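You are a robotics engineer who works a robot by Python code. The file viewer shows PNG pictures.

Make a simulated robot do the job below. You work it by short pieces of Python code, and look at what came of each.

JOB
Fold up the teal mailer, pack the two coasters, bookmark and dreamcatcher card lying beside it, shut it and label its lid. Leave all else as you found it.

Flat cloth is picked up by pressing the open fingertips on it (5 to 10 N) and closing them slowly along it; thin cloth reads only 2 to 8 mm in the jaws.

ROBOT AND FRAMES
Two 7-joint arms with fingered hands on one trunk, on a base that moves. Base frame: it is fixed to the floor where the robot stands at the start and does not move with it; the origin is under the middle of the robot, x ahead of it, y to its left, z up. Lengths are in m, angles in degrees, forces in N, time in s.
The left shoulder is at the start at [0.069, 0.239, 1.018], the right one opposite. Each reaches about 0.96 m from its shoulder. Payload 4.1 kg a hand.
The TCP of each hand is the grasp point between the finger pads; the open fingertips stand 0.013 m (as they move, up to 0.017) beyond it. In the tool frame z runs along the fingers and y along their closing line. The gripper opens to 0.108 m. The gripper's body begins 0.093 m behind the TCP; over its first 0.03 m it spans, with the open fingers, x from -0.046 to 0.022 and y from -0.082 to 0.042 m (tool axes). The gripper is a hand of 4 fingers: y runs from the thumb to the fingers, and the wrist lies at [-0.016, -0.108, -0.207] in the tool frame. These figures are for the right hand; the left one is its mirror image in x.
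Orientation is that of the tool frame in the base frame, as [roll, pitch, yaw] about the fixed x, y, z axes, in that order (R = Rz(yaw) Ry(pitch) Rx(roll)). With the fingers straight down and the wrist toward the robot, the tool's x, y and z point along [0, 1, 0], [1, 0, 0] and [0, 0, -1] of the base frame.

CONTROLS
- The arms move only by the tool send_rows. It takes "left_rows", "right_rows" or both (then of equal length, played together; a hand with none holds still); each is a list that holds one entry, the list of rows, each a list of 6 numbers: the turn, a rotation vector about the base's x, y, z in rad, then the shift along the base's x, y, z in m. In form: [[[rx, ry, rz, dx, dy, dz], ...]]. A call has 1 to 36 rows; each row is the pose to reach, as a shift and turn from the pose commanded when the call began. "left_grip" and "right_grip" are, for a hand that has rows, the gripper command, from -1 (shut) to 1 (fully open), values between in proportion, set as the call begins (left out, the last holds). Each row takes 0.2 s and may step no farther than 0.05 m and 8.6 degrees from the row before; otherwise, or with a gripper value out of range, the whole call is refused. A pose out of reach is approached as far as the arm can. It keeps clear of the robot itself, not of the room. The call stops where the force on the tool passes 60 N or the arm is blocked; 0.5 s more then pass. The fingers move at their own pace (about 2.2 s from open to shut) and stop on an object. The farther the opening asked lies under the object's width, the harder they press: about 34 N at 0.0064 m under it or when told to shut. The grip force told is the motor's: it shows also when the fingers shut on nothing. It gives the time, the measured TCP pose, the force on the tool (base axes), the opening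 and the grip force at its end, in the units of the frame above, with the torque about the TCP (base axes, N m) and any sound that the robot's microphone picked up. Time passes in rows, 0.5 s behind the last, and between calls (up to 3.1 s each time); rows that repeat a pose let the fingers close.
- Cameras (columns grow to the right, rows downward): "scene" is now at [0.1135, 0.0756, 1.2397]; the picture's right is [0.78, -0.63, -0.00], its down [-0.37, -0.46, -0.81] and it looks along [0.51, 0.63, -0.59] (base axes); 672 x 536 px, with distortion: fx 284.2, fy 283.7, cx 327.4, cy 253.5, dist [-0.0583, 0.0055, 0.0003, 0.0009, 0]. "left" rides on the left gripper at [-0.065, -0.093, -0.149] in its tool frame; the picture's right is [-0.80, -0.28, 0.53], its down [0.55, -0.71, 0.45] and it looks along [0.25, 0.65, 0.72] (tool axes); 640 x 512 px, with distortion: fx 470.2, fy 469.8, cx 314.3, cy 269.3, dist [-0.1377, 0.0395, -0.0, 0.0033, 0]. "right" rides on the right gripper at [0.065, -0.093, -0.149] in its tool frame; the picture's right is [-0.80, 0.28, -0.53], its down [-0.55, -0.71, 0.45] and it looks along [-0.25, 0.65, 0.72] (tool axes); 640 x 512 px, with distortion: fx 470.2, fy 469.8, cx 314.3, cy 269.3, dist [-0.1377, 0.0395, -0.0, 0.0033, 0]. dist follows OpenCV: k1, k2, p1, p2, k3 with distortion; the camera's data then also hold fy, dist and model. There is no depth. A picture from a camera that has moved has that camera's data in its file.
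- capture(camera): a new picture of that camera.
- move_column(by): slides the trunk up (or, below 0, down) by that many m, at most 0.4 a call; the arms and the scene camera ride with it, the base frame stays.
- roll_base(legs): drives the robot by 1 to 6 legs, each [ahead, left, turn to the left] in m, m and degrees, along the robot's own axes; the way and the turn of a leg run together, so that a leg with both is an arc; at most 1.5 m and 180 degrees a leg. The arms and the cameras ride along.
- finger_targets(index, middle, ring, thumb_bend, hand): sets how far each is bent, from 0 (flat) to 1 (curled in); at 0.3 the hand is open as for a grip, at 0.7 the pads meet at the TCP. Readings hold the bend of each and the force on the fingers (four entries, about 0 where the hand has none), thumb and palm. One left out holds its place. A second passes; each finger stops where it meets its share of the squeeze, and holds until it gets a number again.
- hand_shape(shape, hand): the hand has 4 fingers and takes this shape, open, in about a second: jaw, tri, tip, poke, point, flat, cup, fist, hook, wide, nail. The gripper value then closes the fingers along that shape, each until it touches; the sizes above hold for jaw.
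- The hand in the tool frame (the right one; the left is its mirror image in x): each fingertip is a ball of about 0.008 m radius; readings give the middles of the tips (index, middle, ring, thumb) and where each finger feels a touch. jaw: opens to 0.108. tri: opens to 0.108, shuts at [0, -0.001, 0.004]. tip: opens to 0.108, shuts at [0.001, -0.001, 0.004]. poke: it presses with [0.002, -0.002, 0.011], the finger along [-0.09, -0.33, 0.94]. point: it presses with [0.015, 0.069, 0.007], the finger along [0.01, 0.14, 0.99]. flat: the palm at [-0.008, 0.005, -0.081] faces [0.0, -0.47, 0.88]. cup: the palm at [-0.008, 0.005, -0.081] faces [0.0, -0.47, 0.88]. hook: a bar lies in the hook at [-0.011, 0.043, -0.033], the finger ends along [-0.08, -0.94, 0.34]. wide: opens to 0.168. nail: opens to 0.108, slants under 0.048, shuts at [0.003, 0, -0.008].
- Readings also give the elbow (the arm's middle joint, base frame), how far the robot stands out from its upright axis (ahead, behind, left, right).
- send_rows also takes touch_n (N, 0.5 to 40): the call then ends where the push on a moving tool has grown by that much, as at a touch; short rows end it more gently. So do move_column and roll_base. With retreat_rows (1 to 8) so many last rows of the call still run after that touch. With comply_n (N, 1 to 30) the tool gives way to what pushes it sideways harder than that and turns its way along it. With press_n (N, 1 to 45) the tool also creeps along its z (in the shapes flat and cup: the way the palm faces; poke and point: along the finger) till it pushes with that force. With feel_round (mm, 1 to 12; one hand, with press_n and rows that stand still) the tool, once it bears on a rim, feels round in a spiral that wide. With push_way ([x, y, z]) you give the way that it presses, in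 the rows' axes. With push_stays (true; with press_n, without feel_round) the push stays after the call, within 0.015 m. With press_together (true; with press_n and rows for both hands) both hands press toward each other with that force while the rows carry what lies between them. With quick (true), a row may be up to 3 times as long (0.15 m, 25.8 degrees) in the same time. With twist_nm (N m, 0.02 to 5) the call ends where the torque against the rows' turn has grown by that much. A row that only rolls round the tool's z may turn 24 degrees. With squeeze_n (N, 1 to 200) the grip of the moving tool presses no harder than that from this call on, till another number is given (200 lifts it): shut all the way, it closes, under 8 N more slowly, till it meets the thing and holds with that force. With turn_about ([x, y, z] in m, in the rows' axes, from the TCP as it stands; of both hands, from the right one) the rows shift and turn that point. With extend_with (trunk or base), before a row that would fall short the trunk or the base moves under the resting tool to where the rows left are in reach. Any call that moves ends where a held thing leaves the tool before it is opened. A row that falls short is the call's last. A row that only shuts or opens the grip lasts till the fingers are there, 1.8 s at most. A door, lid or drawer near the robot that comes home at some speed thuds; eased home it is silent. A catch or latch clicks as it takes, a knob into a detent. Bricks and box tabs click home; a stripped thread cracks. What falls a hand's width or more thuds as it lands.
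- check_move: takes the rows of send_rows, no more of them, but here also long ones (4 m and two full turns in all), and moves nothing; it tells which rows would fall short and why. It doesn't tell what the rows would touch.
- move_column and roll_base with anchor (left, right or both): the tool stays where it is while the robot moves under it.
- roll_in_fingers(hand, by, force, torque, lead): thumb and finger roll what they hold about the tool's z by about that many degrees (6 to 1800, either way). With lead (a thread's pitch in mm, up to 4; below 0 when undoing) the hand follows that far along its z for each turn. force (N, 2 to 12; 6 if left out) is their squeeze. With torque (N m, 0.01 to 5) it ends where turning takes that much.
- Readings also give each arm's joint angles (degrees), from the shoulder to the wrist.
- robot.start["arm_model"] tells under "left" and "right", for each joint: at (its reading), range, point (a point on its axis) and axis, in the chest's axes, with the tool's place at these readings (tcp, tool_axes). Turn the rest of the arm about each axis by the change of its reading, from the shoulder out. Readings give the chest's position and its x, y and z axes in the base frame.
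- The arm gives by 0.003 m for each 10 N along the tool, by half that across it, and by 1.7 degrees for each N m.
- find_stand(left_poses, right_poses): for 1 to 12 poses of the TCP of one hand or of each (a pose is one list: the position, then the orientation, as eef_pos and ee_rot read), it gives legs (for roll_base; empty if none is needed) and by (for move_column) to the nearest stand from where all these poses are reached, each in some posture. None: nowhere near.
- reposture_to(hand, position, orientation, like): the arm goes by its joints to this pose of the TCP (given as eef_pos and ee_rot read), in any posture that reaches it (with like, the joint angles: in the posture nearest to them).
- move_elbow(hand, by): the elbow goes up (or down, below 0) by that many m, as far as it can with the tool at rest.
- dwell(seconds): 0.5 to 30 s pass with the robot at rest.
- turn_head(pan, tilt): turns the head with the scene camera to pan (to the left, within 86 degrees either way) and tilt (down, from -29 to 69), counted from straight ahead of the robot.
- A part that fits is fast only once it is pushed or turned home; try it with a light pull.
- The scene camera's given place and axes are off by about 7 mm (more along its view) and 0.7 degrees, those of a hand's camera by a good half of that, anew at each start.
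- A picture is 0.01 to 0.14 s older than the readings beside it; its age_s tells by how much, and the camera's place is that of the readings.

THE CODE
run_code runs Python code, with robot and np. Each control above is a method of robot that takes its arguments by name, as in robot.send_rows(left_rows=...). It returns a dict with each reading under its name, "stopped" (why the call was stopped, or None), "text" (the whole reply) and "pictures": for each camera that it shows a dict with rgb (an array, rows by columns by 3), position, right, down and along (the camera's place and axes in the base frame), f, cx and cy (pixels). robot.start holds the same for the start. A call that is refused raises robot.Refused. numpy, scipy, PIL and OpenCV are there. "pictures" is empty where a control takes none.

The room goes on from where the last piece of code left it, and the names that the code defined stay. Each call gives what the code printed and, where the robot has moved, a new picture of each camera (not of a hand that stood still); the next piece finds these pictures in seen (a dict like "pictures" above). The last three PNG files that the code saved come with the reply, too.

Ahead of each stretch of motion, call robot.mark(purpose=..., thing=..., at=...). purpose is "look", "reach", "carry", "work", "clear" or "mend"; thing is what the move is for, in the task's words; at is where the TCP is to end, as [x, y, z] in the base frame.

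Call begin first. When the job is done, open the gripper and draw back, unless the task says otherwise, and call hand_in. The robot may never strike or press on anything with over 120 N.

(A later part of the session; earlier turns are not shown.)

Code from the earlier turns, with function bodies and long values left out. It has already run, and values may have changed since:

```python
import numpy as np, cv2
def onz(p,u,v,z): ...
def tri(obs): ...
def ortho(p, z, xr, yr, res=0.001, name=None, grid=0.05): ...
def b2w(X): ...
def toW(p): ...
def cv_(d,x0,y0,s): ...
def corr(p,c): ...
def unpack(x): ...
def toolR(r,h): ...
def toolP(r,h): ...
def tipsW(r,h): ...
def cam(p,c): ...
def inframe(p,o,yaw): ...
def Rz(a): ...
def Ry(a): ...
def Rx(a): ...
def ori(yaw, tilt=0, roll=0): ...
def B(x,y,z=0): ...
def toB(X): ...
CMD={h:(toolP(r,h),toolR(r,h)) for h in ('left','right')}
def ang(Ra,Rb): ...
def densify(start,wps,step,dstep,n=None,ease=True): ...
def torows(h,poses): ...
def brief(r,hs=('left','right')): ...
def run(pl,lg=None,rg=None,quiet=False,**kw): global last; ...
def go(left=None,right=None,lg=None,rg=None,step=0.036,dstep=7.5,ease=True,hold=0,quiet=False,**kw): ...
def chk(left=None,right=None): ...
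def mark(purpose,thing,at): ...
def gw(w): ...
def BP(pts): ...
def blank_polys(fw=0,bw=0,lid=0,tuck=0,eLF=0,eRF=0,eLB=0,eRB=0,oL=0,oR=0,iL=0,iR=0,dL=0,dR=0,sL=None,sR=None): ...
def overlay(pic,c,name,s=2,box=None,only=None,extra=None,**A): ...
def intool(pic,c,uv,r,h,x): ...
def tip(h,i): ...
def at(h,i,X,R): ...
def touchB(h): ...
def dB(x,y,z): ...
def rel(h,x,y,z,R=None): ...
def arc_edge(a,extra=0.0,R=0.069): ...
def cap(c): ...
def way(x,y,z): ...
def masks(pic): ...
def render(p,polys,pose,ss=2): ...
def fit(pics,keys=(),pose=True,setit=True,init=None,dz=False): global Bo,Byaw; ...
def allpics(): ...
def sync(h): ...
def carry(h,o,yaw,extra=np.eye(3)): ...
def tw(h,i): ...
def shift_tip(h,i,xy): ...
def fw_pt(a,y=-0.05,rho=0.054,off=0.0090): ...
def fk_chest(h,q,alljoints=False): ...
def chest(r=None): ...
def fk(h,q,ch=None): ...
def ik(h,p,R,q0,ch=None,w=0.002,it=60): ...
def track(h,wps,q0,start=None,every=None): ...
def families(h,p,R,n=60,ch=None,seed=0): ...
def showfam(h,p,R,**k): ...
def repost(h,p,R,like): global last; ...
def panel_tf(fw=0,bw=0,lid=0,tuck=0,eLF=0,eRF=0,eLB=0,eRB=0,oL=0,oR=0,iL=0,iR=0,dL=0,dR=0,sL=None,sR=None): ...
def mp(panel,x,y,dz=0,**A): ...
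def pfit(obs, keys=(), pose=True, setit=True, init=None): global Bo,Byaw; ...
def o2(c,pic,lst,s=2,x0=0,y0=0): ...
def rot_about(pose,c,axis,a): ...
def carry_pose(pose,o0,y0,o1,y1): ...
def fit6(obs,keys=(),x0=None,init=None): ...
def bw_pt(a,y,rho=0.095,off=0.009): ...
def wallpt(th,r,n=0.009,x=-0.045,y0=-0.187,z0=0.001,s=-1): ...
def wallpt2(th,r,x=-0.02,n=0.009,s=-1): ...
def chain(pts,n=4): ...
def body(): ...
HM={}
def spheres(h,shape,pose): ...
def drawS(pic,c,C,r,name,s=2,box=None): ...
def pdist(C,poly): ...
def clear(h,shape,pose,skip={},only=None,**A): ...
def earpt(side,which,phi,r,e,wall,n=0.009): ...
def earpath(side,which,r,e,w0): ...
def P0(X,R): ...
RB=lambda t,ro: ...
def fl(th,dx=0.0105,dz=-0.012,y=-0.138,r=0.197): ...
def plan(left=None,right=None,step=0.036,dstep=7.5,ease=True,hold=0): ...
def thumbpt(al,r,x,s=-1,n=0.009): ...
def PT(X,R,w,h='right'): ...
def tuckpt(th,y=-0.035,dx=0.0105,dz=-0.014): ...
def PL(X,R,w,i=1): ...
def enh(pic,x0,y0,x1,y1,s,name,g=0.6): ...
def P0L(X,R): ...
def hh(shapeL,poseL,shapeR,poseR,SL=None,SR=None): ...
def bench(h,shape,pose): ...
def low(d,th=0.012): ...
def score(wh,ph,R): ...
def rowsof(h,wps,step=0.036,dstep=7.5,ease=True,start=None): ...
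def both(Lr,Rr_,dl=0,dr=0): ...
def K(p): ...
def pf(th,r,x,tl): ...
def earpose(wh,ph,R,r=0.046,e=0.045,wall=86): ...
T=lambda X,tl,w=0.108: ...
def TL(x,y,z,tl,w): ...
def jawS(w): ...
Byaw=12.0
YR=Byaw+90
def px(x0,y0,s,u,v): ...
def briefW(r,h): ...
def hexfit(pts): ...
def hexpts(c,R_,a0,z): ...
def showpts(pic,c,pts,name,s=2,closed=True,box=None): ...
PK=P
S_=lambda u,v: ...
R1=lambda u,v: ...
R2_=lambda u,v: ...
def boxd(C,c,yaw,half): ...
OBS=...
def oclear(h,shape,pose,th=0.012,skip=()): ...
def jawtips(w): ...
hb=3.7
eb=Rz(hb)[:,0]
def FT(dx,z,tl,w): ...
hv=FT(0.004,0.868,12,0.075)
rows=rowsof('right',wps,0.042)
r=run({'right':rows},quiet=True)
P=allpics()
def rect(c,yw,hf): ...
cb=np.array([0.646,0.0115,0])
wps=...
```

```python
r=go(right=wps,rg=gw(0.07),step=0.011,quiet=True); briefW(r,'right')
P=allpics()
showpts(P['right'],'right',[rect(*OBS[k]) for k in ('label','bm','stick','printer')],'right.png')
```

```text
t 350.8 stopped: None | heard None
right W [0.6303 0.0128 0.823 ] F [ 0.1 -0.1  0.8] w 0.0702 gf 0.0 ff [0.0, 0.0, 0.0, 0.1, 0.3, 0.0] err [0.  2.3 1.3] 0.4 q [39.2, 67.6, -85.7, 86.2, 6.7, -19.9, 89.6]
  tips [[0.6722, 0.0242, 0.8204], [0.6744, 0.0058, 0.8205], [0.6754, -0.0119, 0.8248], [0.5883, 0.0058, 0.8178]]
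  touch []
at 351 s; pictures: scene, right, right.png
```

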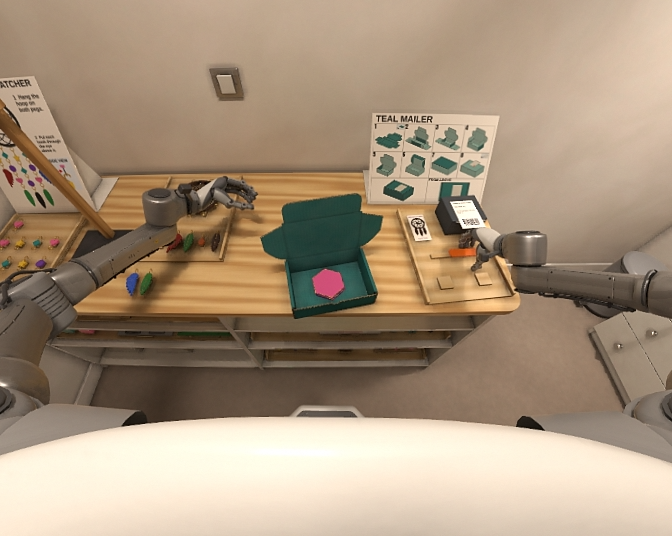

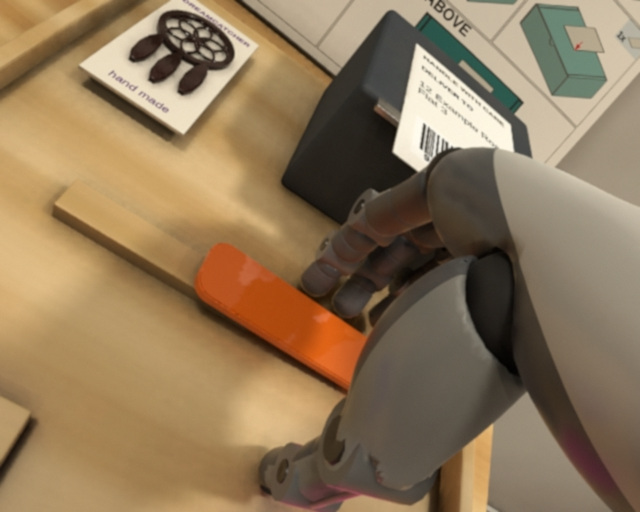

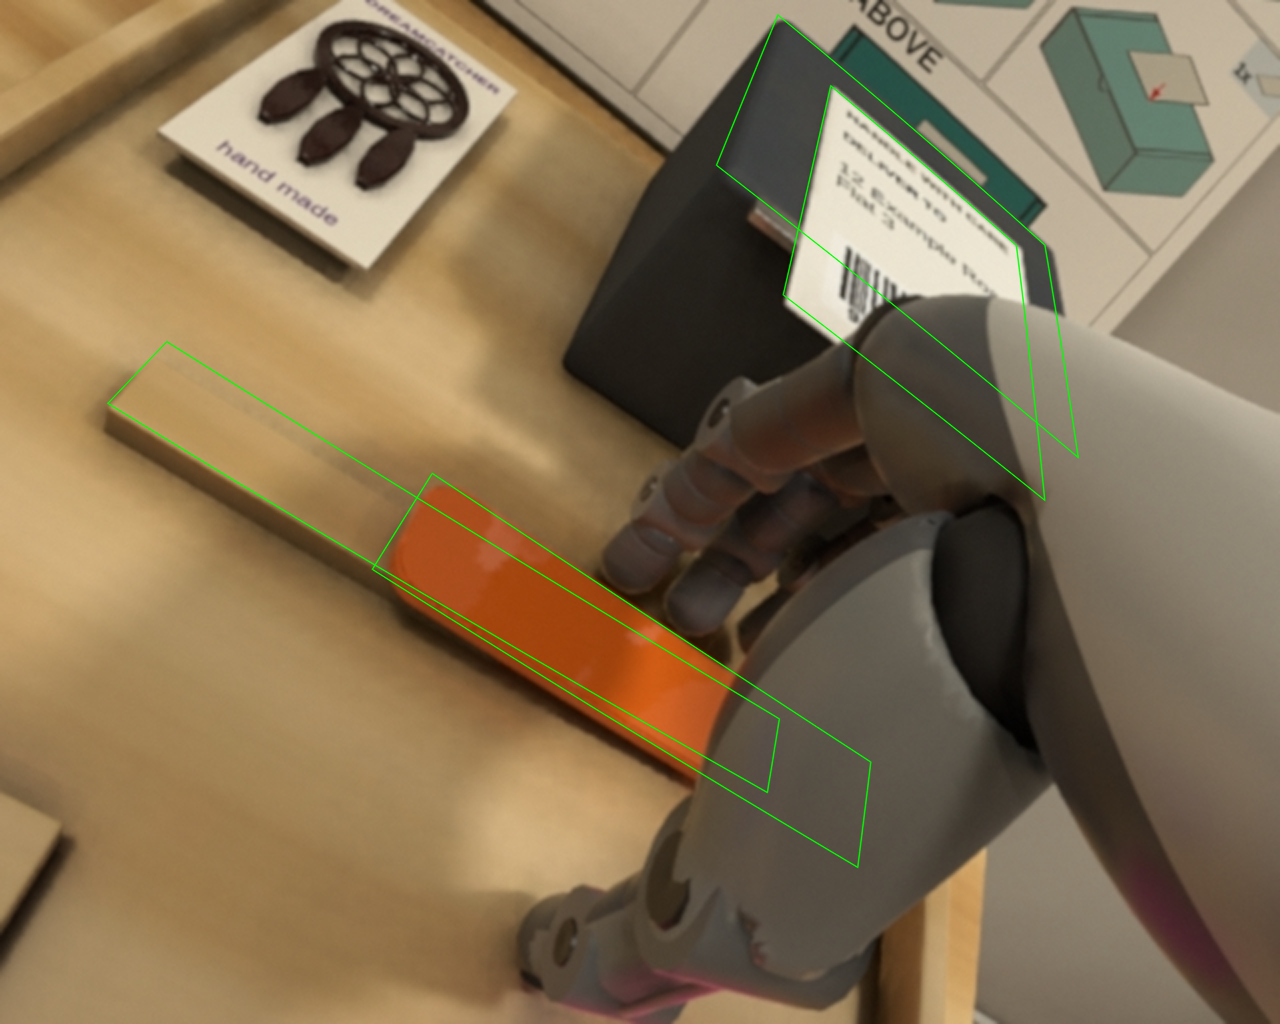

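```python
tg=(CMD['right'][0]+eb*0.003+[0,-0.0015,-0.001],ori(hb,0.7))
r=run({'right':densify(CMD['right'],[tg],0.001,1,5,False)+[tg]*3},rg=gw(0.005),squeeze_n=10,quiet=True); briefW(r,'right')
P=allpics()
showpts(P['right'],'right',[rect(*OBS[k]) for k in ('label','bm')],'right.png')
```

```text
t 352.9 stopped: None | heard None
right W [0.6336 0.0101 0.823 ] F [-0.1 -1.   1.7] w 0.019 gf 9.9 ff [5.5, 3.7, 2.0, 0.1, 11.7, 0.1] err [0.4 0.9 2.3] 0.2 q [41.7, 67.4, -88.5, 85.6, 10.0, -19.6, 88.2]
  tips [[0.6472, 0.0203, 0.8201], [0.6489, 0.0024, 0.8179], [0.65, -0.0168, 0.8226], [0.6092, 0.0062, 0.8189]]
  touch [[0.6423, 0.0191, 0.8193], [0.6428, 0.0009, 0.8185], [0.646, -0.0175, 0.8192], [0.6144, 0.008, 0.8188]]
at 353 s; pictures: scene, right, right.png
```

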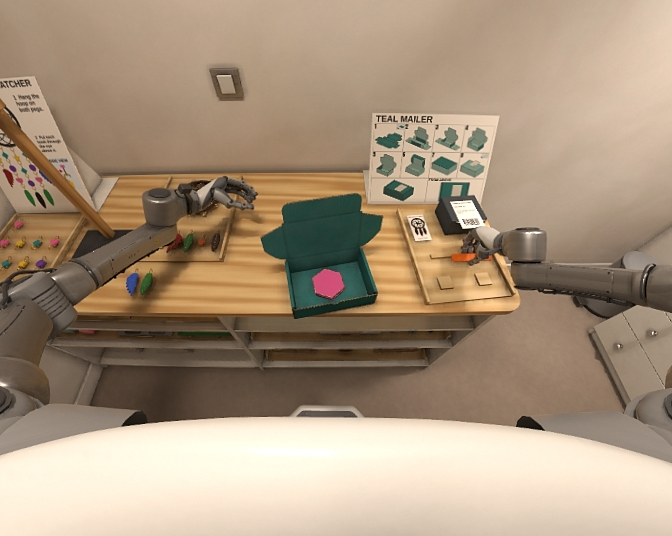

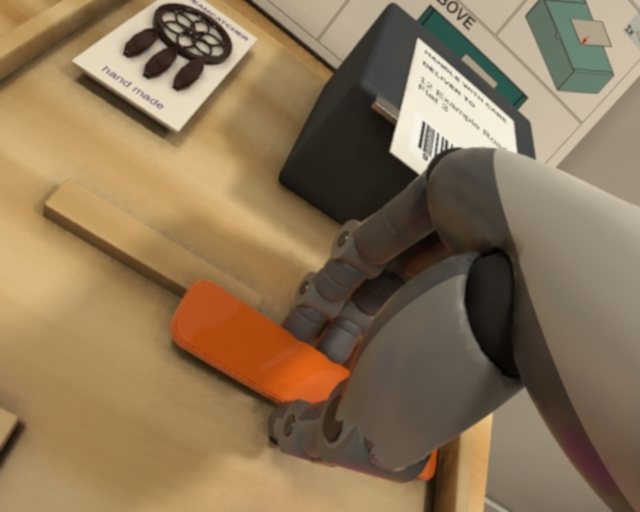

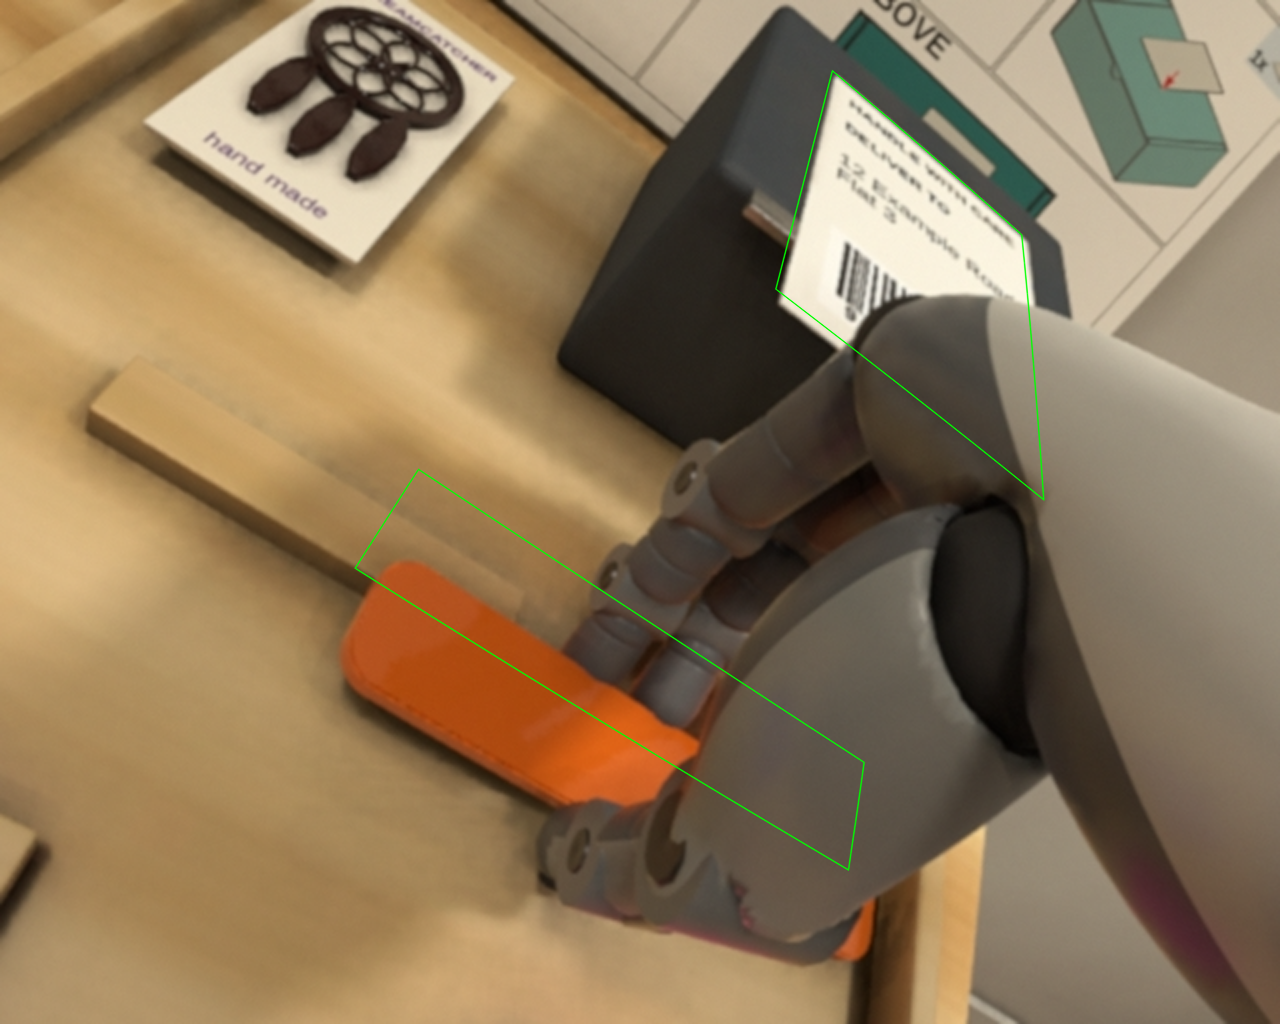

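```python
Rb=ori(Byaw,0.7); pz=B(0.004,0.003,0.0305)
wps=[(CMD['right'][0]+[-0.014,0,0.012],CMD['right'][1],0.012),(np.array([0.595,0.03,0.885]),ori(5,0.7),0.03),(np.array([0.54,0.2,0.912]),ori(8,0.7)),(B(-0.006,-0.03,0.11),Rb),(B(0.001,0.002,0.085),Rb,0.03),(pz+[0,0,0.018],Rb,0.026),(pz,Rb,0.009)]
HM['j']=jawS(0.026); rows=rowsof('right',wps,0.042)
for i,a in enumerate(rows):
    d=low(clear('right','j',a),0.01); d.update(oclear('right','j',a,0.01,skip=('bm','floor','stick')))
    if d: print(i,a[0].round(3),d)
mark('carry','bookmark',pz)
r=run({'right':rows}); print(touchB('right'))
```

```text
t 357.9 stopped: None
right B [0.0044 0.0043 0.0329] F_B [ 0.2 -0.2  2.8] w 0.0196 gf 9.6 ff [5.5, 4.4, 4.8, 0.1, 10.3, 0.1] err [0.1 1.3 2.4] 0.3
   tipsB [[0.0182, 0.012, 0.0287], [0.0201, -0.0055, 0.0286], [0.0173, -0.0235, 0.0336], [-0.0202, 0.0019, 0.0288]] q [51.4, 30.3, -97.5, 106.2, 6.5, -70.3, 98.9]
  * right_touch [[0.0074, 0.0094, 0.0035], [-0.0102, 0.0098, 0.0051], [-0.0266, 0.0107, 0.0055], [-0.0017, -0.0186, 0.0029]]
  * right joints allow a turn about the tool's z of [70.0, -360.0]
  * stops so far 2, the hardest at 64 N
[[0.0138, 0.0117, 0.0295], [0.0143, -0.0059, 0.0279], [0.0153, -0.0222, 0.0275], [-0.0142, 0.0025, 0.0298]]
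at 358 s; pictures: scene, right
```

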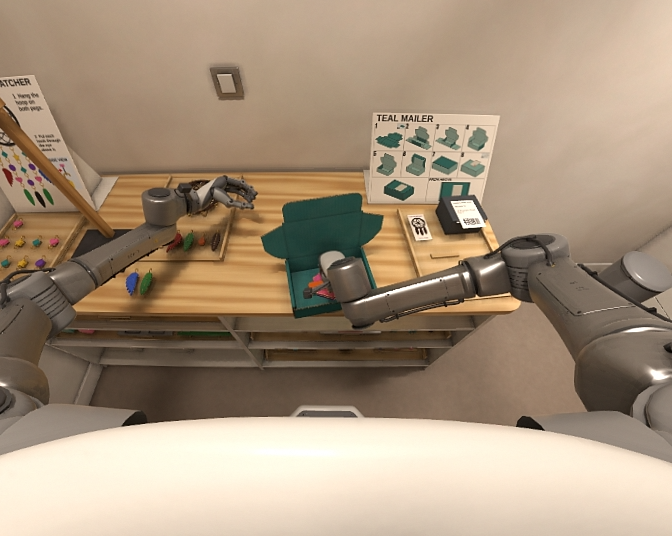

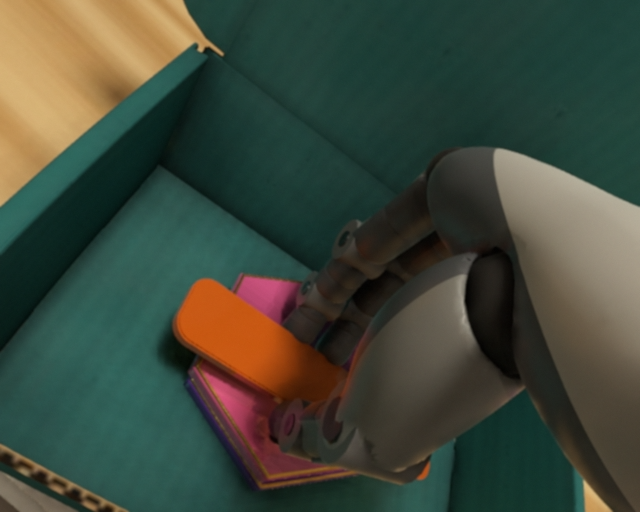

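```python
cr=cam(PK['right'],'right')
enh(PK['right'],200,20,440,140,5,'a.png',0.8)
print('rim inner bottom',[onz(cr,*px(250,50,6,*p),0.808).round(4) for p in [(0,100),(430,103),(900,112)]])
print('card left edge',[onz(cr,*px(250,50,6,*p),0.8175).round(4) for p in [(424,119),(920,130)]])
```

```text
rim inner bottom [array([0.6339, 0.1786, 0.808 ]), array([0.7075, 0.1868, 0.808 ]), array([0.8205, 0.2   , 0.808 ])]
card left edge [array([0.6908, 0.1724, 0.8175]), array([0.8033, 0.1847, 0.8175])]
at 358 s; pictures: a.png
```

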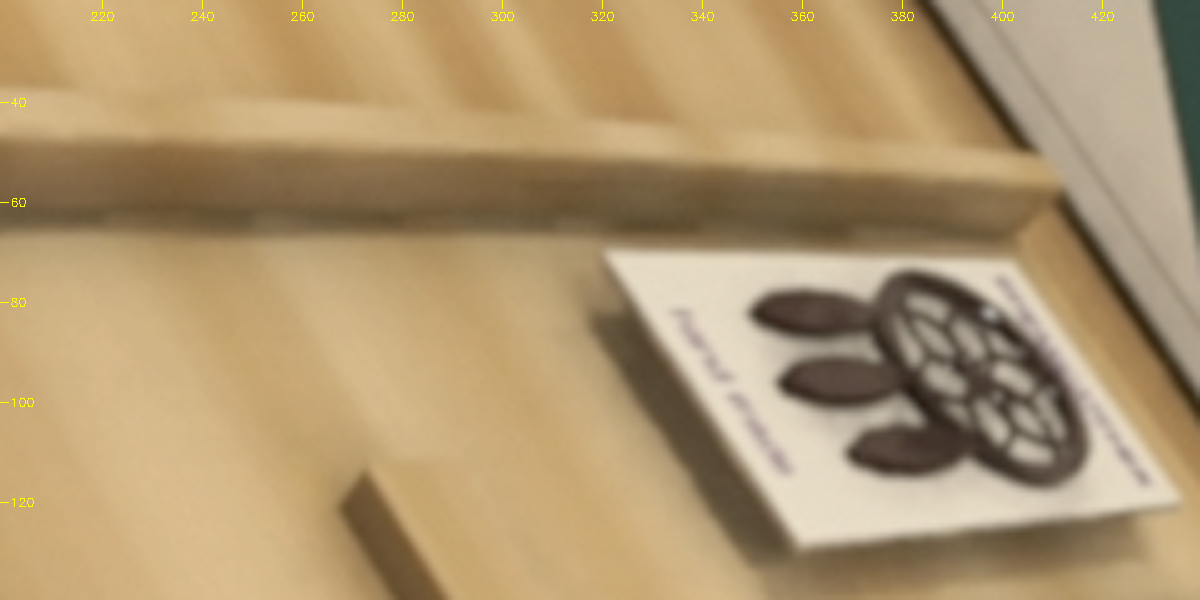

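```python
for z in (0.820,0.822,0.824):
    print(z,'top inner',[onz(cr,*px(200,20,5,*p),z)[:2].round(4) for p in [(0,137),(600,153),(1050,187)]],'top outer',[onz(cr,*px(200,20,5,*p),z)[:2].round(4) for p in [(0,88),(600,118),(1040,157)]])
print('bottom',[onz(cr,*px(200,20,5,*p),0.808)[:2].round(4) for p in [(0,212),(600,218),(1010,232)]])
cs=cam(PK['scene'],'scene')
print('scene rim top',[onz(cs,*px(395,185,10,*p),0.822)[:2].round(4) for p in [(22,245),(38,243),(152,590),(172,588),(240,880),(262,878)]])
print('rim back end',tri([(cr,*px(200,20,5,1060,185)),(cs,*px(395,185,10,38,238))]))
```

```text
0.82 top inner [array([0.5895, 0.1781]), array([0.6995, 0.1913]), array([0.8268, 0.204 ])] top outer [array([0.5931, 0.1874]), array([0.7046, 0.1999]), array([0.8307, 0.2126])]
0.822 top inner [array([0.5877, 0.1757]), array([0.6965, 0.1888]), array([0.8223, 0.2012])] top outer [array([0.5913, 0.1848]), array([0.7016, 0.1972]), array([0.8262, 0.2098])]
0.824 top inner [array([0.5859, 0.1732]), array([0.6935, 0.1862]), array([0.8179, 0.1985])] top outer [array([0.5895, 0.1823]), array([0.6985, 0.1945]), array([0.8217, 0.2069])]
bottom [array([0.5945, 0.1783]), array([0.708 , 0.1908]), array([0.8268, 0.2039])]
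scene rim top [array([0.8214, 0.2147]), array([0.8224, 0.2089]), array([0.6718, 0.1929]), array([0.6727, 0.1864]), array([0.5647, 0.1834]), array([0.5655, 0.1767])]
rim back end (array([0.8304, 0.2062, 0.8186]), array([0.0018, 0.0018]))
at 358 s; pictures: none, as the robot has not moved
```

```python
mark('clear','bookmark',CMD['right'][0])
r=go(right=[rel('right',-0.001,0,0.003)],rg=gw(0.042),hold=1,quiet=True); briefW(r,'right')
hc=6.0; cc_=np.array([0.7482,0.1497,0]); Rc=ori(hc,0)
free=(np.array([0.70,0.165,0.915]),Rc)
wps=[rel('right',-0.004,0,0.055)+(0.035,),(B(-0.012,-0.07,0.112),ori(11,0)),(np.array([0.56,0.215,0.915]),ori(8,0)),free]
HM['j']=jawS(0.042); rows=rowsof('right',wps,0.042)
for i,a in enumerate(rows):
    d=low(clear('right','j',a),0.012); d.update(oclear('right','j',a,0.015))
    if d: print(i,a[0].round(3),d)
mark('reach','dreamcatcher card',cc_+[0,0,0.82])
r=run({'right':rows},quiet=True); briefW(r,'right')
if not r['stopped']:
    last=robot.hand_shape(shape='wide',hand='right'); briefW(last,'right'); print(last['right_fingertips'])
```

```text
t 358.8 stopped: None | heard None
right W [0.5267 0.4516 0.8346] F [-0.9  0.9  0.1] w 0.0277 gf 0.0 ff [0.0, 0.1, 0.0, 0.1, 0.0, 0.0] err [-0.8  2.   0.9] 0.5 q [51.4, 30.5, -97.4, 106.8, 6.6, -70.5, 98.8]
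  tips [[0.5426, 0.463, 0.8295], [0.5471, 0.4464, 0.83], [0.5492, 0.4281, 0.8342], [0.5006, 0.4434, 0.8309]]
  touch []
t 362.6 stopped: None | heard None
right W [0.7002 0.1659 0.9137] F [-0.6 -0.3 -1. ] w 0.0429 gf 0.0 ff [0.0, 0.0, 0.1, 0.1, 0.0, 0.1] err [ 0.2  0.9 -1.3] 0.1 q [60.5, 59.9, -93.8, 97.1, 28.1, -38.4, 81.8]
  tips [[0.7285, 0.1771, 0.9095], [0.7295, 0.1591, 0.9091], [0.732, 0.1416, 0.9127], [0.6716, 0.1607, 0.9107]]
  touch []
t 363.5 stopped: None | heard None
right W [0.7003 0.1658 0.9139] F [-0.2 -0.2 -0.2] w 0.1633 gf 0.1 ff [0.0, 0.1, 0.1, 0.0, 0.1, 0.0] err [ 0.3  0.8 -1.1] 0.2 q [60.5, 59.9, -93.8, 97.1, 28.0, -38.5, 81.8]
  tips [[0.7889, 0.1833, 0.9331], [0.792, 0.1666, 0.932], [0.7916, 0.1475, 0.9339], [0.6136, 0.1469, 0.929]]
  touch []
[[0.008, 0.09, -0.019], [-0.009, 0.0913, -0.018], [-0.0279, 0.0889, -0.0199], [-0.0096, -0.0882, -0.0153]]
at 364 s; pictures: scene, right
```

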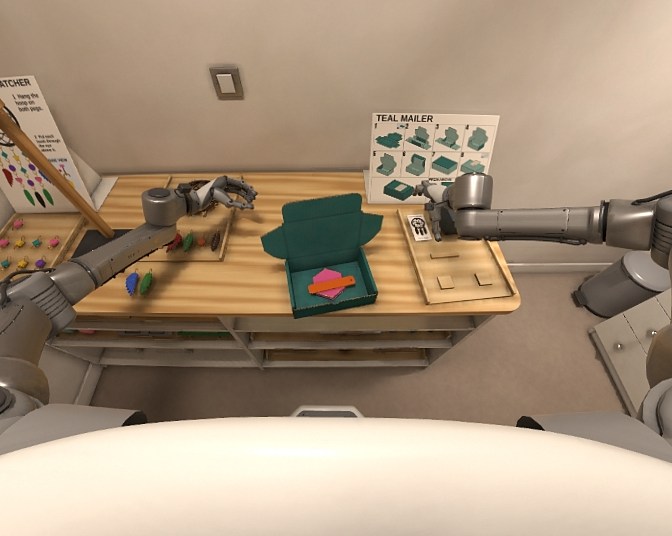

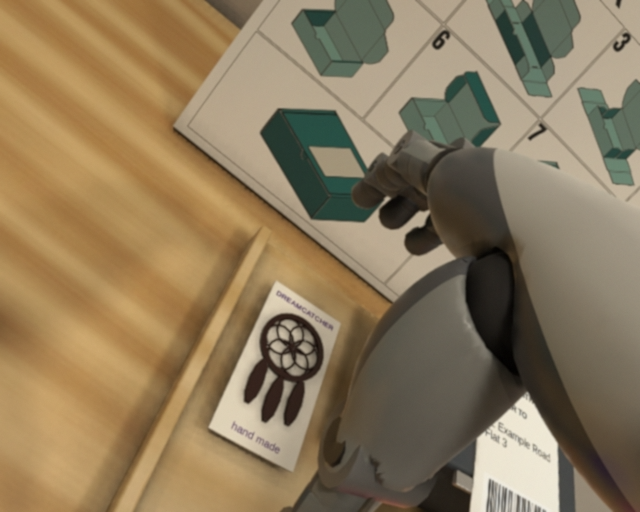

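```python
P=allpics(); cr=cam(P['right'],'right')
enh(P['right'],190,260,360,490,5,'a.png',0.9)
cp=np.array([onz(cr,u,v,0.8175) for u,v in [(276,280.5),(340.5,323.5),(292,471),(208.5,428)]]); print(cp.round(4),cp.mean(0).round(4),np.linalg.norm(cp[0]-cp[3]),np.linalg.norm(cp[0]-cp[1]),np.degrees(np.arctan2(*((cp[0]+cp[1]-cp[2]-cp[3])[1::-1]))))
cc_=(cp.mean(0)*0.7+0.3*np.array([0.7482,0.1497,0.8175]))*[1,1,0]
gc=cc_+Rc[:,0]*0.004
r=go(right=[(gc+[-0.01,0.002,0.865],Rc),(gc+[0,0,0.835],Rc,0.018)],rg=0.125/0.084-1,step=0.025,hold=1,quiet=True); briefW(r,'right'); print(r['right_fingertips'])
P=allpics(); showpts(P['right'],'right',[cp],'right.png')
```

```text
[[0.7992 0.1803 0.8175]
 [0.8044 0.1245 0.8175]
 [0.6952 0.114  0.8175]
 [0.6889 0.1689 0.8175]] [0.7469 0.1469 0.8175] 0.1108981936620056 0.05600851096469731 5.697679063794535
t 365.9 stopped: None | heard None
right W [0.7458 0.1525 0.835 ] F [-0.2  0.1  0.5] w 0.1223 gf 0.0 ff [0.1, 0.1, 0.0, 0.0, 0.0, 0.0] err [-1.1  0.8 -0. ] 0.1 q [57.0, 49.1, -95.0, 75.6, 29.5, -27.6, 78.0]
  tips [[0.8147, 0.1675, 0.8363], [0.8169, 0.1503, 0.835], [0.8196, 0.1334, 0.8392], [0.6779, 0.137, 0.8376]]
  touch []
[[0.0076, 0.0701, -0.0013], [-0.0097, 0.0704, 0.0], [-0.0268, 0.0713, -0.0042], [-0.0082, -0.0692, -0.0026]]
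at 366 s; pictures: scene, right, a.png, right.png
```

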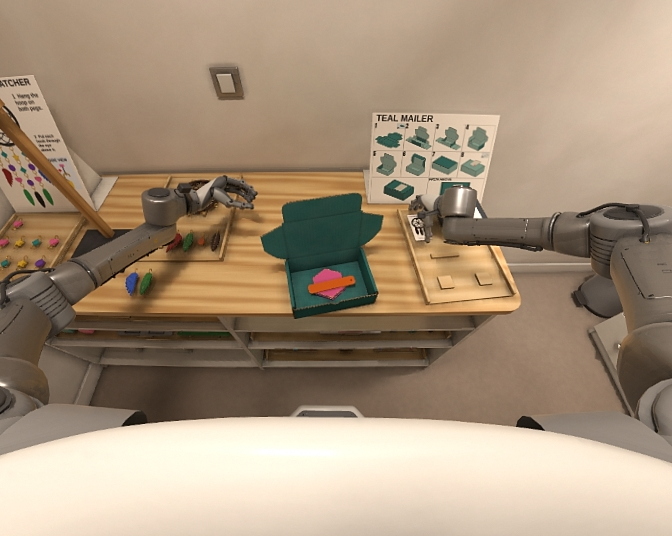

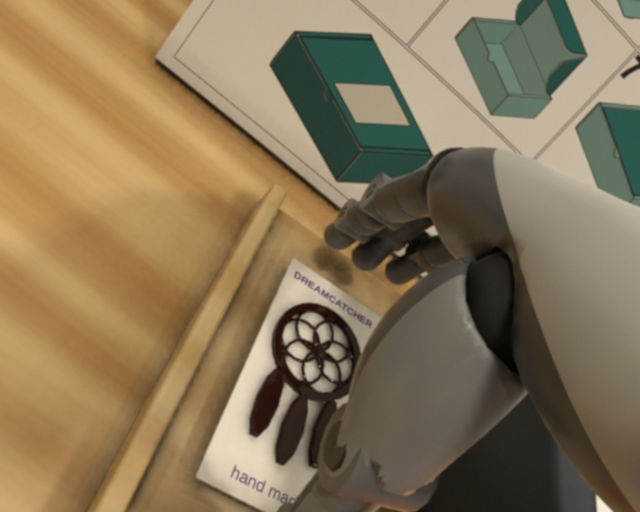

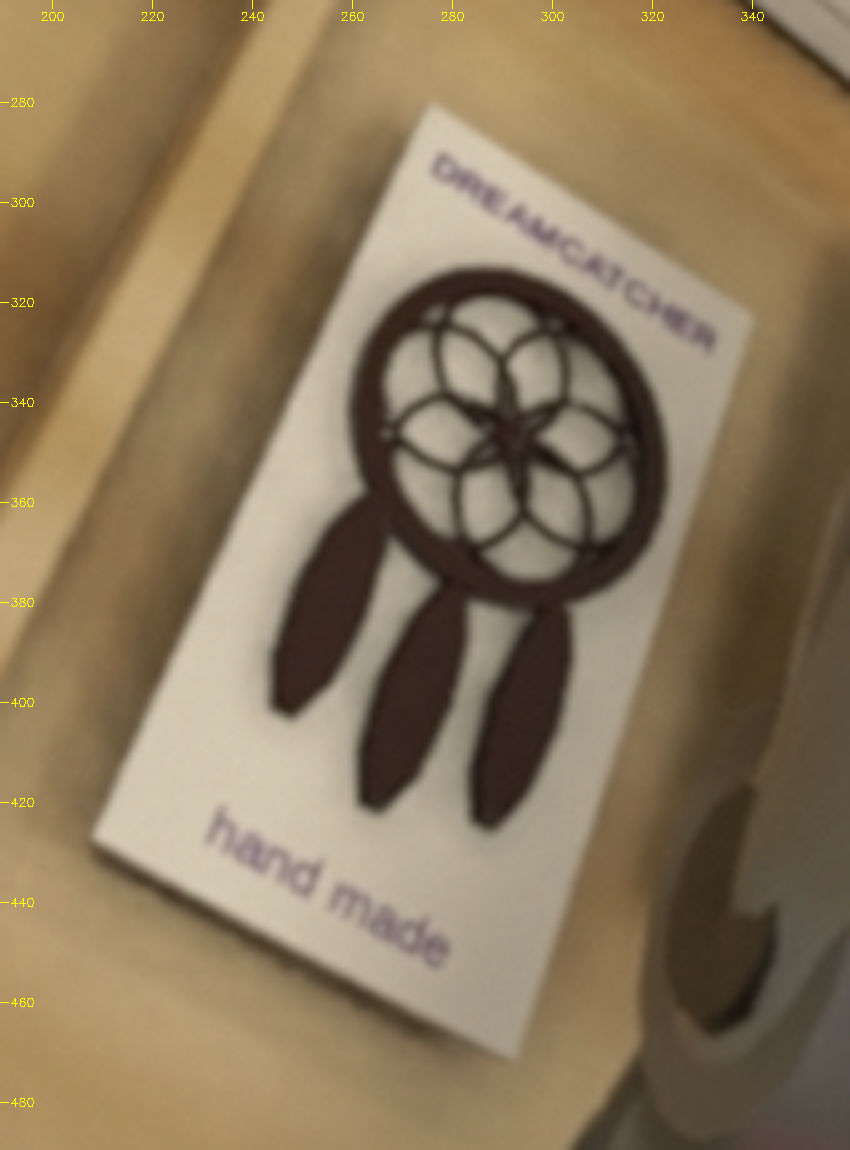

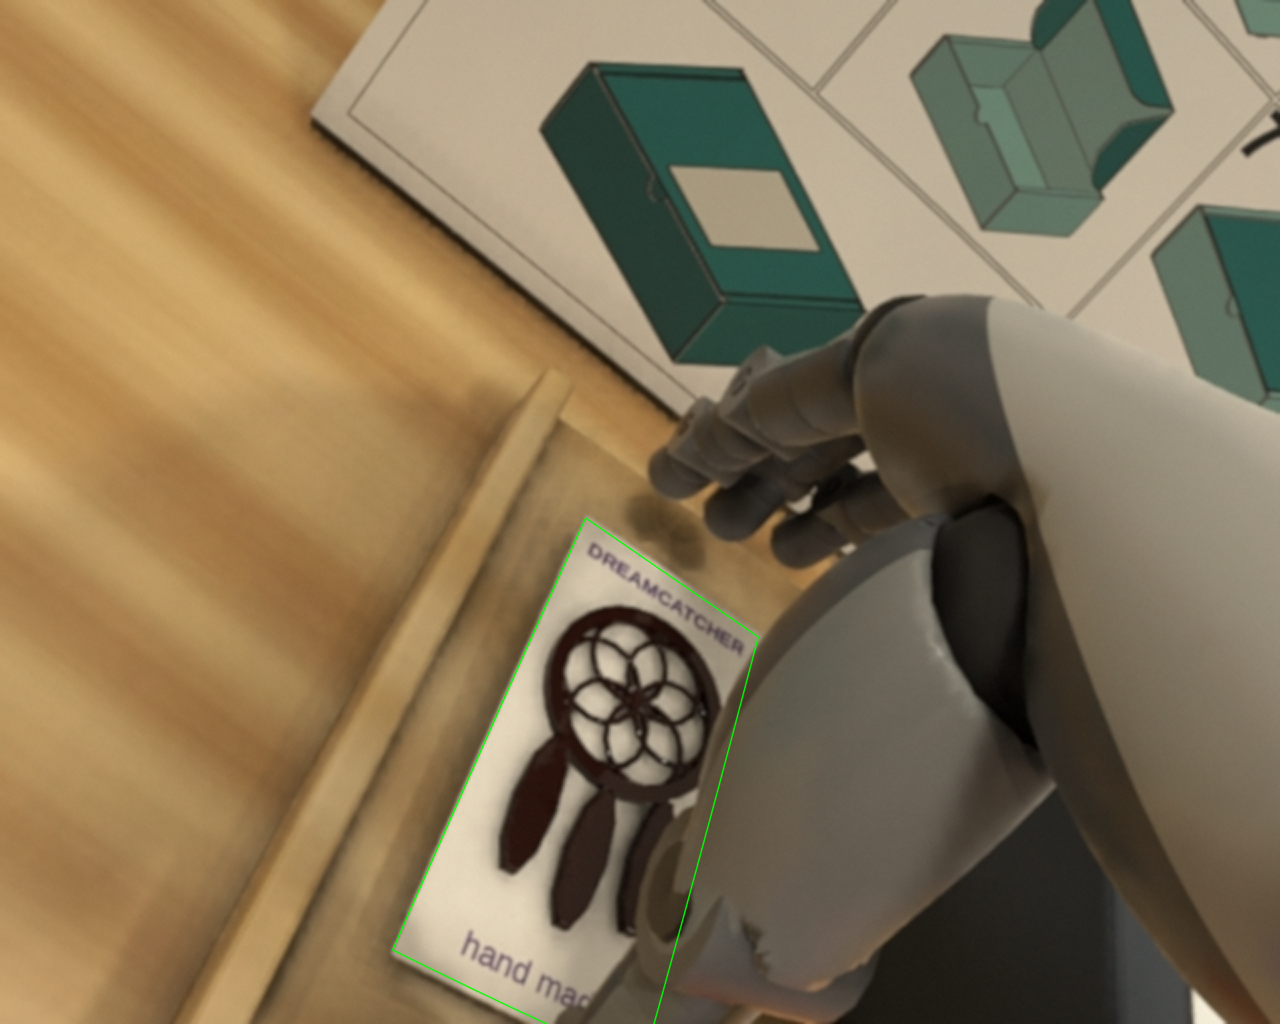

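```python
r=go(right=[(gc+[0.0005,0,0.8185],ori(hc,0.7))],step=0.008,quiet=True); briefW(r,'right')
r=go(right=[CMD['right']],rg=0.095/0.084-1,squeeze_n=8,hold=1,quiet=True); briefW(r,'right'); print(r['right_fingertips'])
```

```text
t 367.0 stopped: None | heard None
right W [0.7469 0.1514 0.8198] F [ 0.1 -0.3 -0.1] w 0.1223 gf 0.0 ff [0.1, 0.0, 0.0, 0.0, 0.0, 0.0] err [-0.5 -0.3  1.3] 0.4 q [55.2, 47.5, -93.9, 72.6, 27.8, -26.3, 78.1]
  tips [[0.8158, 0.1664, 0.8216], [0.8179, 0.1492, 0.8202], [0.8206, 0.1323, 0.8244], [0.6789, 0.1359, 0.8219]]
  touch []
t 368.3 stopped: None | heard None
right W [0.7481 0.153  0.8212] F [-0.6 -0.4  4. ] w 0.1069 gf 8.1 ff [8.1, 1.3, 0.4, 0.0, 9.0, 0.0] err [0.7 1.2 2.7] 0.2 q [55.0, 47.6, -93.6, 72.8, 27.2, -26.5, 78.4]
  tips [[0.8046, 0.1685, 0.8161], [0.8073, 0.149, 0.8185], [0.81, 0.1327, 0.8222], [0.6847, 0.1385, 0.8189]]
  touch [[0.799, 0.1677, 0.8207], [0.8009, 0.1489, 0.8184], [0.8031, 0.1322, 0.8213], [0.6911, 0.1385, 0.82]]
[[0.0093, 0.0578, 0.0059], [-0.0103, 0.0584, 0.0035], [-0.0268, 0.0594, -0.0002], [-0.0075, -0.0646, 0.0014]]
at 368 s; pictures: scene, right
```

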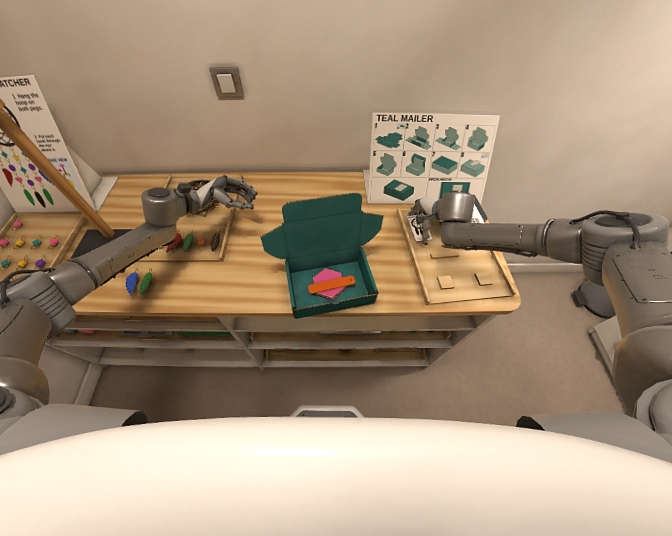

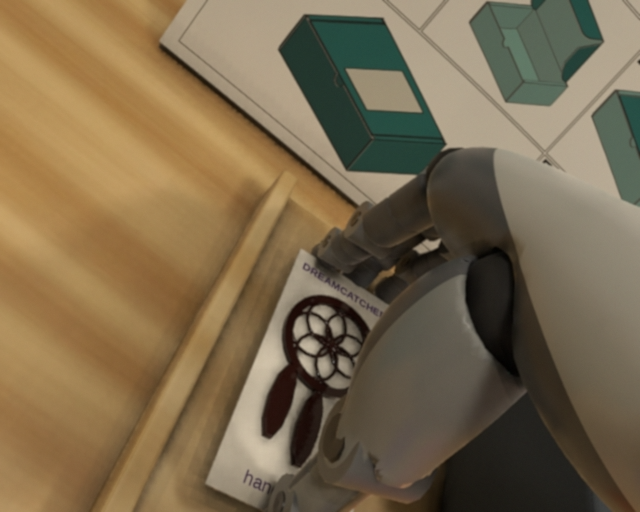

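```python
Rb=ori(YR,0.7); pz=B(-0.002,0.003,0.0385)
wps=[(CMD['right'][0]+[-0.002,0.002,0.03],CMD['right'][1],0.018),(np.array([0.70,0.165,0.90]),ori(15,0.7)),(np.array([0.545,0.225,0.915]),ori(70,0.7)),(B(-0.012,-0.05,0.112),ori(YR-3,0.7)),(B(-0.003,0.001,0.09),Rb,0.03),(pz+[0,0,0.018],Rb,0.026),(pz,Rb,0.009)]
HM['j']=jawS(0.108); rows=rowsof('right',wps,0.042)
for i,a in enumerate(rows):
    d=low(clear('right','j',a),0.012); d.update(oclear('right','j',a,0.012,skip=('bm','floor','stick','card')))
    if d: print(i,a[0].round(3),d)
mark('carry','dreamcatcher card',pz)
r=run({'right':rows}); print(touchB('right'))
```

```text
t 369.5 stopped: stopped in row 4 (right hand): the held thing left the tool; the commanded pose is now the measured one
right B [ 0.1478 -0.3348  0.0502] F_B [ 0.6  1.2 -0.1] w 0.1002 gf 0.0 ff [0.0, 0.0, 0.1, 0.1, 0.1, 0.1] err [ 0.   0.2 -0. ] 0.0
   tipsB [[0.2006, -0.3316, 0.0455], [0.2015, -0.3501, 0.0468], [0.2019, -0.3678, 0.0514], [0.0934, -0.3348, 0.0461]] q [56.6, 51.2, -92.8, 79.3, 29.0, -29.4, 76.4]
  * right joints allow a turn about the tool's z of [110.0, -70.0]
  * stops so far 2, the hardest at 64 N
  * stopped in row 4 (right hand) the held thing left the tool; the commanded pose is now the measured one
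[]
at 370 s; pictures: scene, right
```

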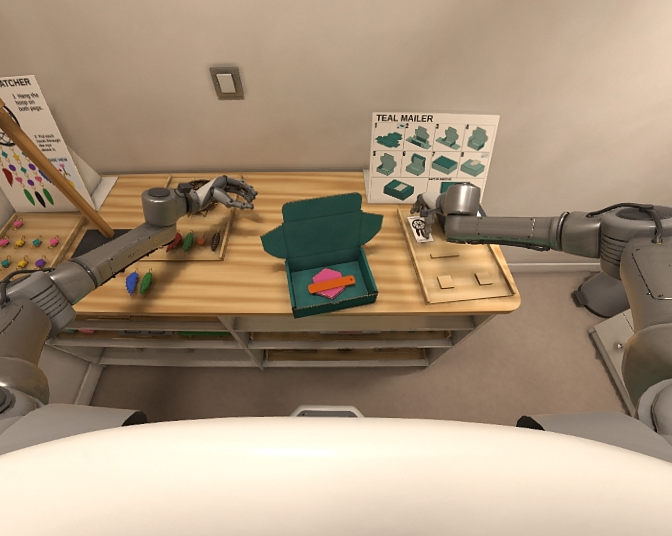

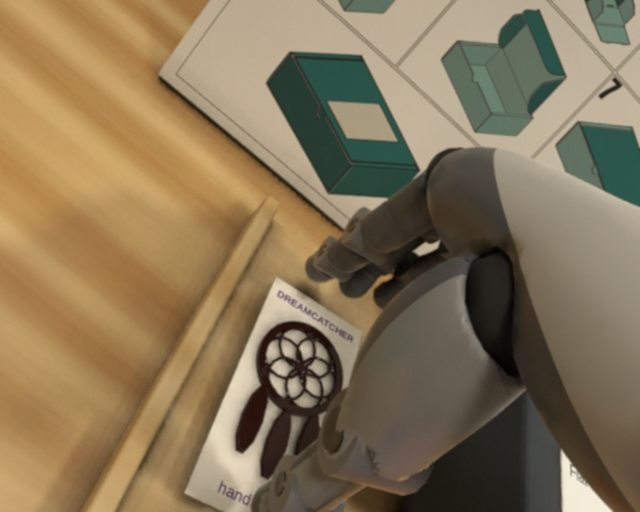

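```python
Pn=allpics(); crn=cam(Pn['right'],'right')
enh(Pn['right'],170,260,380,512,4,'a.png',0.9)
crh=cam(P['right'],'right')   # view from z=0.835 before the grip
cK=cam(PK['right'],'right')
print('FL',tri([(cK,*px(250,50,6,424,119)),(crh,196,475.5)]),'BL',tri([(cK,*px(250,50,6,920,130)),(crh,292.5,258.5)]),'BR',tri([(cK,*px(250,50,6,1118,424)),(crh,380,318)]))
enh(P['right'],170,240,400,512,4,'b.png',0.9)
```

```text
FL (array([0.6876, 0.1694, 0.82  ]), array([0.0004, 0.0004])) BL (array([0.7963, 0.1806, 0.8208]), array([0.0001, 0.0001])) BR (array([0.8024, 0.1251, 0.8196]), array([0.0006, 0.0006]))
at 370 s; pictures: a.png, b.png
```

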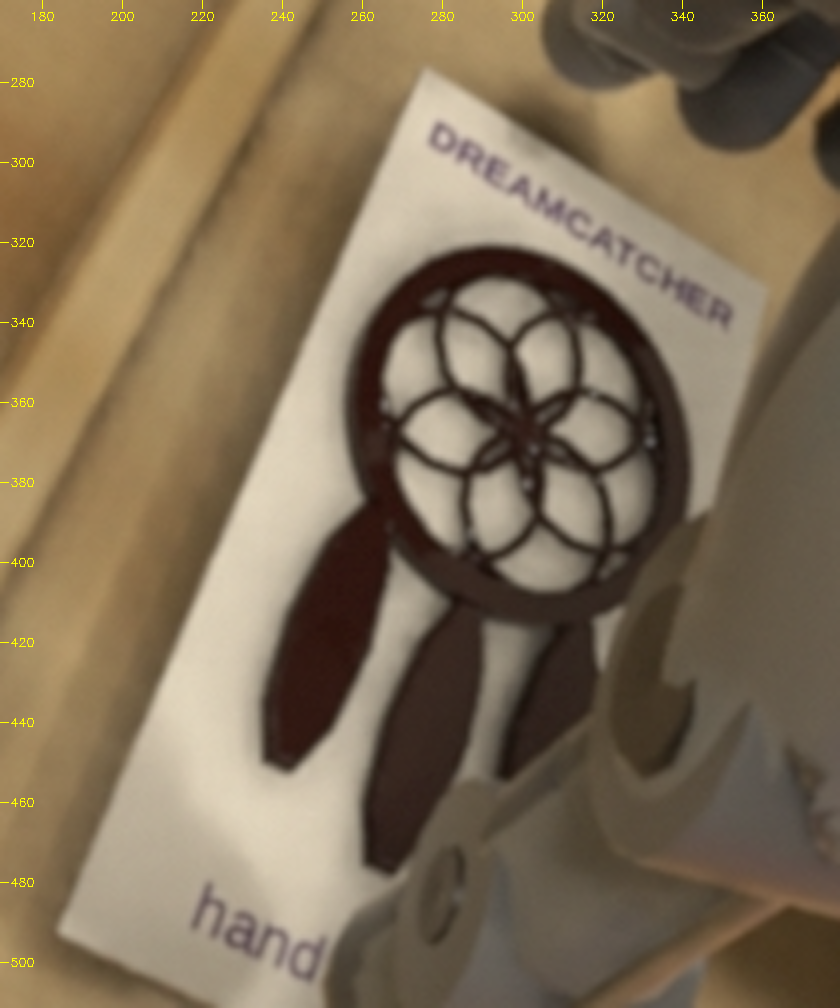

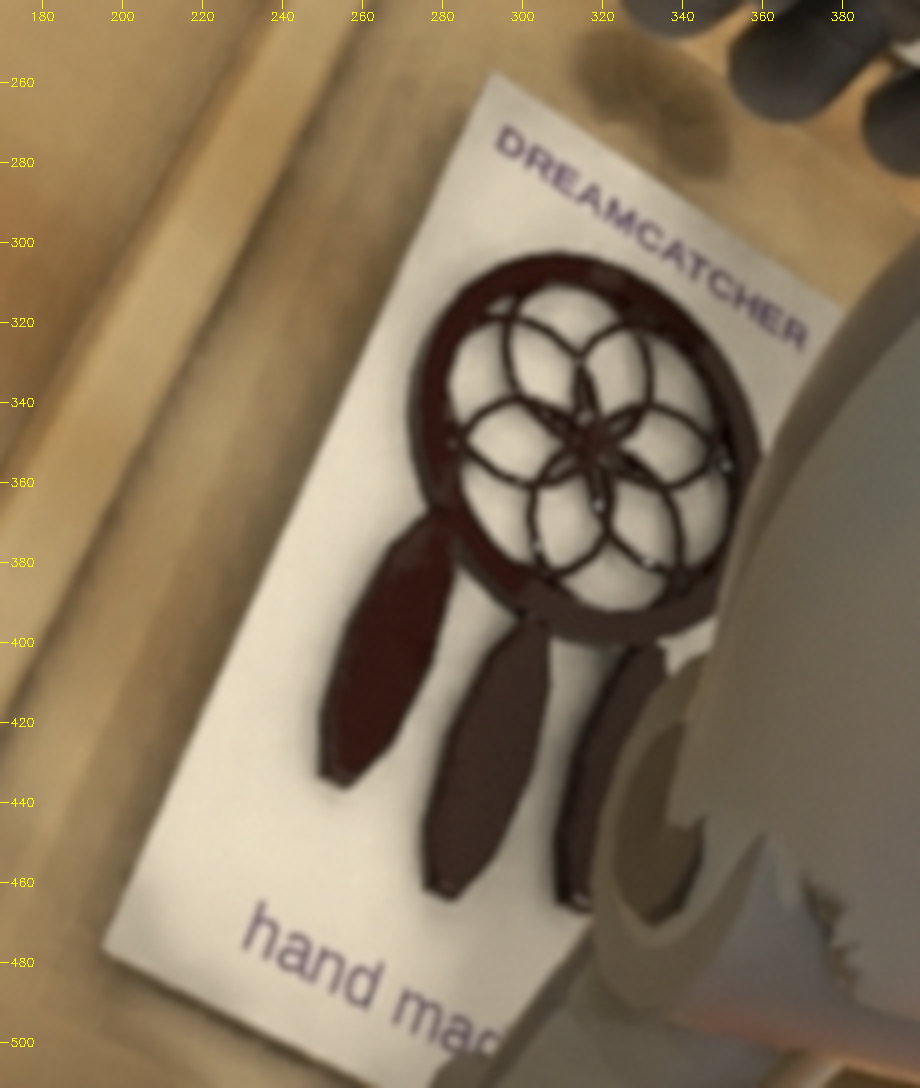

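```python
cp=np.array([onz(crn,*px(170,260,4,*p),0.820) for p in [(425,67),(768,288),(56,932)]]); print(cp.round(4),np.linalg.norm(cp[0]-cp[1]),np.linalg.norm(cp[0]-cp[2]))
cp0=np.array([onz(crh,*px(170,240,4,*p),0.820) for p in [(492,70),(103,948)]]); print(cp0.round(4),np.linalg.norm(cp0[0]-cp0[1]))
ax=(cp[0]-cp[2])/np.linalg.norm(cp[0]-cp[2]); hc=float(np.degrees(np.arctan2(ax[1],ax[0]))); cc_=(cp[1]+cp[2])/2*[1,1,0]; print(hc,cc_)
```

```text
[[0.7899 0.1818 0.82  ]
 [0.7974 0.1267 0.82  ]
 [0.6808 0.1665 0.82  ]] 0.05568264397136345 0.11011438349899302
[[0.7977 0.1808 0.82  ]
 [0.6875 0.1692 0.82  ]] 0.11084091270557216
7.983376233077845 [0.7391 0.1466 0.    ]
at 370 s; pictures: none, as the robot has not moved
```

```python
Rc=ori(hc,0.7); gc=cc_+Rc[:,0]*0.004; gc[2]=0
mark('mend','dreamcatcher card',gc+[0,0,0.8215])
r=go(right=[(gc+[0.0005,0,0.842],Rc,0.006),(gc+[0.0005,0,0.8215],Rc,0.008)],rg=0.121/0.084-1,step=0.008,quiet=True); briefW(r,'right'); print(r['right_fingertips'])
```

```text
t 371.2 stopped: None | heard None
right W [0.7392 0.152  0.8211] F [-0.6 -0.1 -0.3] w 0.118 gf 0.0 ff [0.1, 0.0, 0.1, 0.0, 0.0, 0.1] err [ 0.2  1.4 -0.4] 0.2 q [53.6, 48.7, -91.7, 75.1, 26.6, -27.1, 76.0]
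  tips [[0.8013, 0.1679, 0.8187], [0.8085, 0.1516, 0.8202], [0.8114, 0.1343, 0.8253], [0.6728, 0.1356, 0.8223]]
  touch []
[[0.0073, 0.0636, 0.0031], [-0.0099, 0.0685, 0.0016], [-0.0274, 0.0691, -0.0034], [-0.0071, -0.068, -0.0019]]
at 371 s; pictures: scene, right
```

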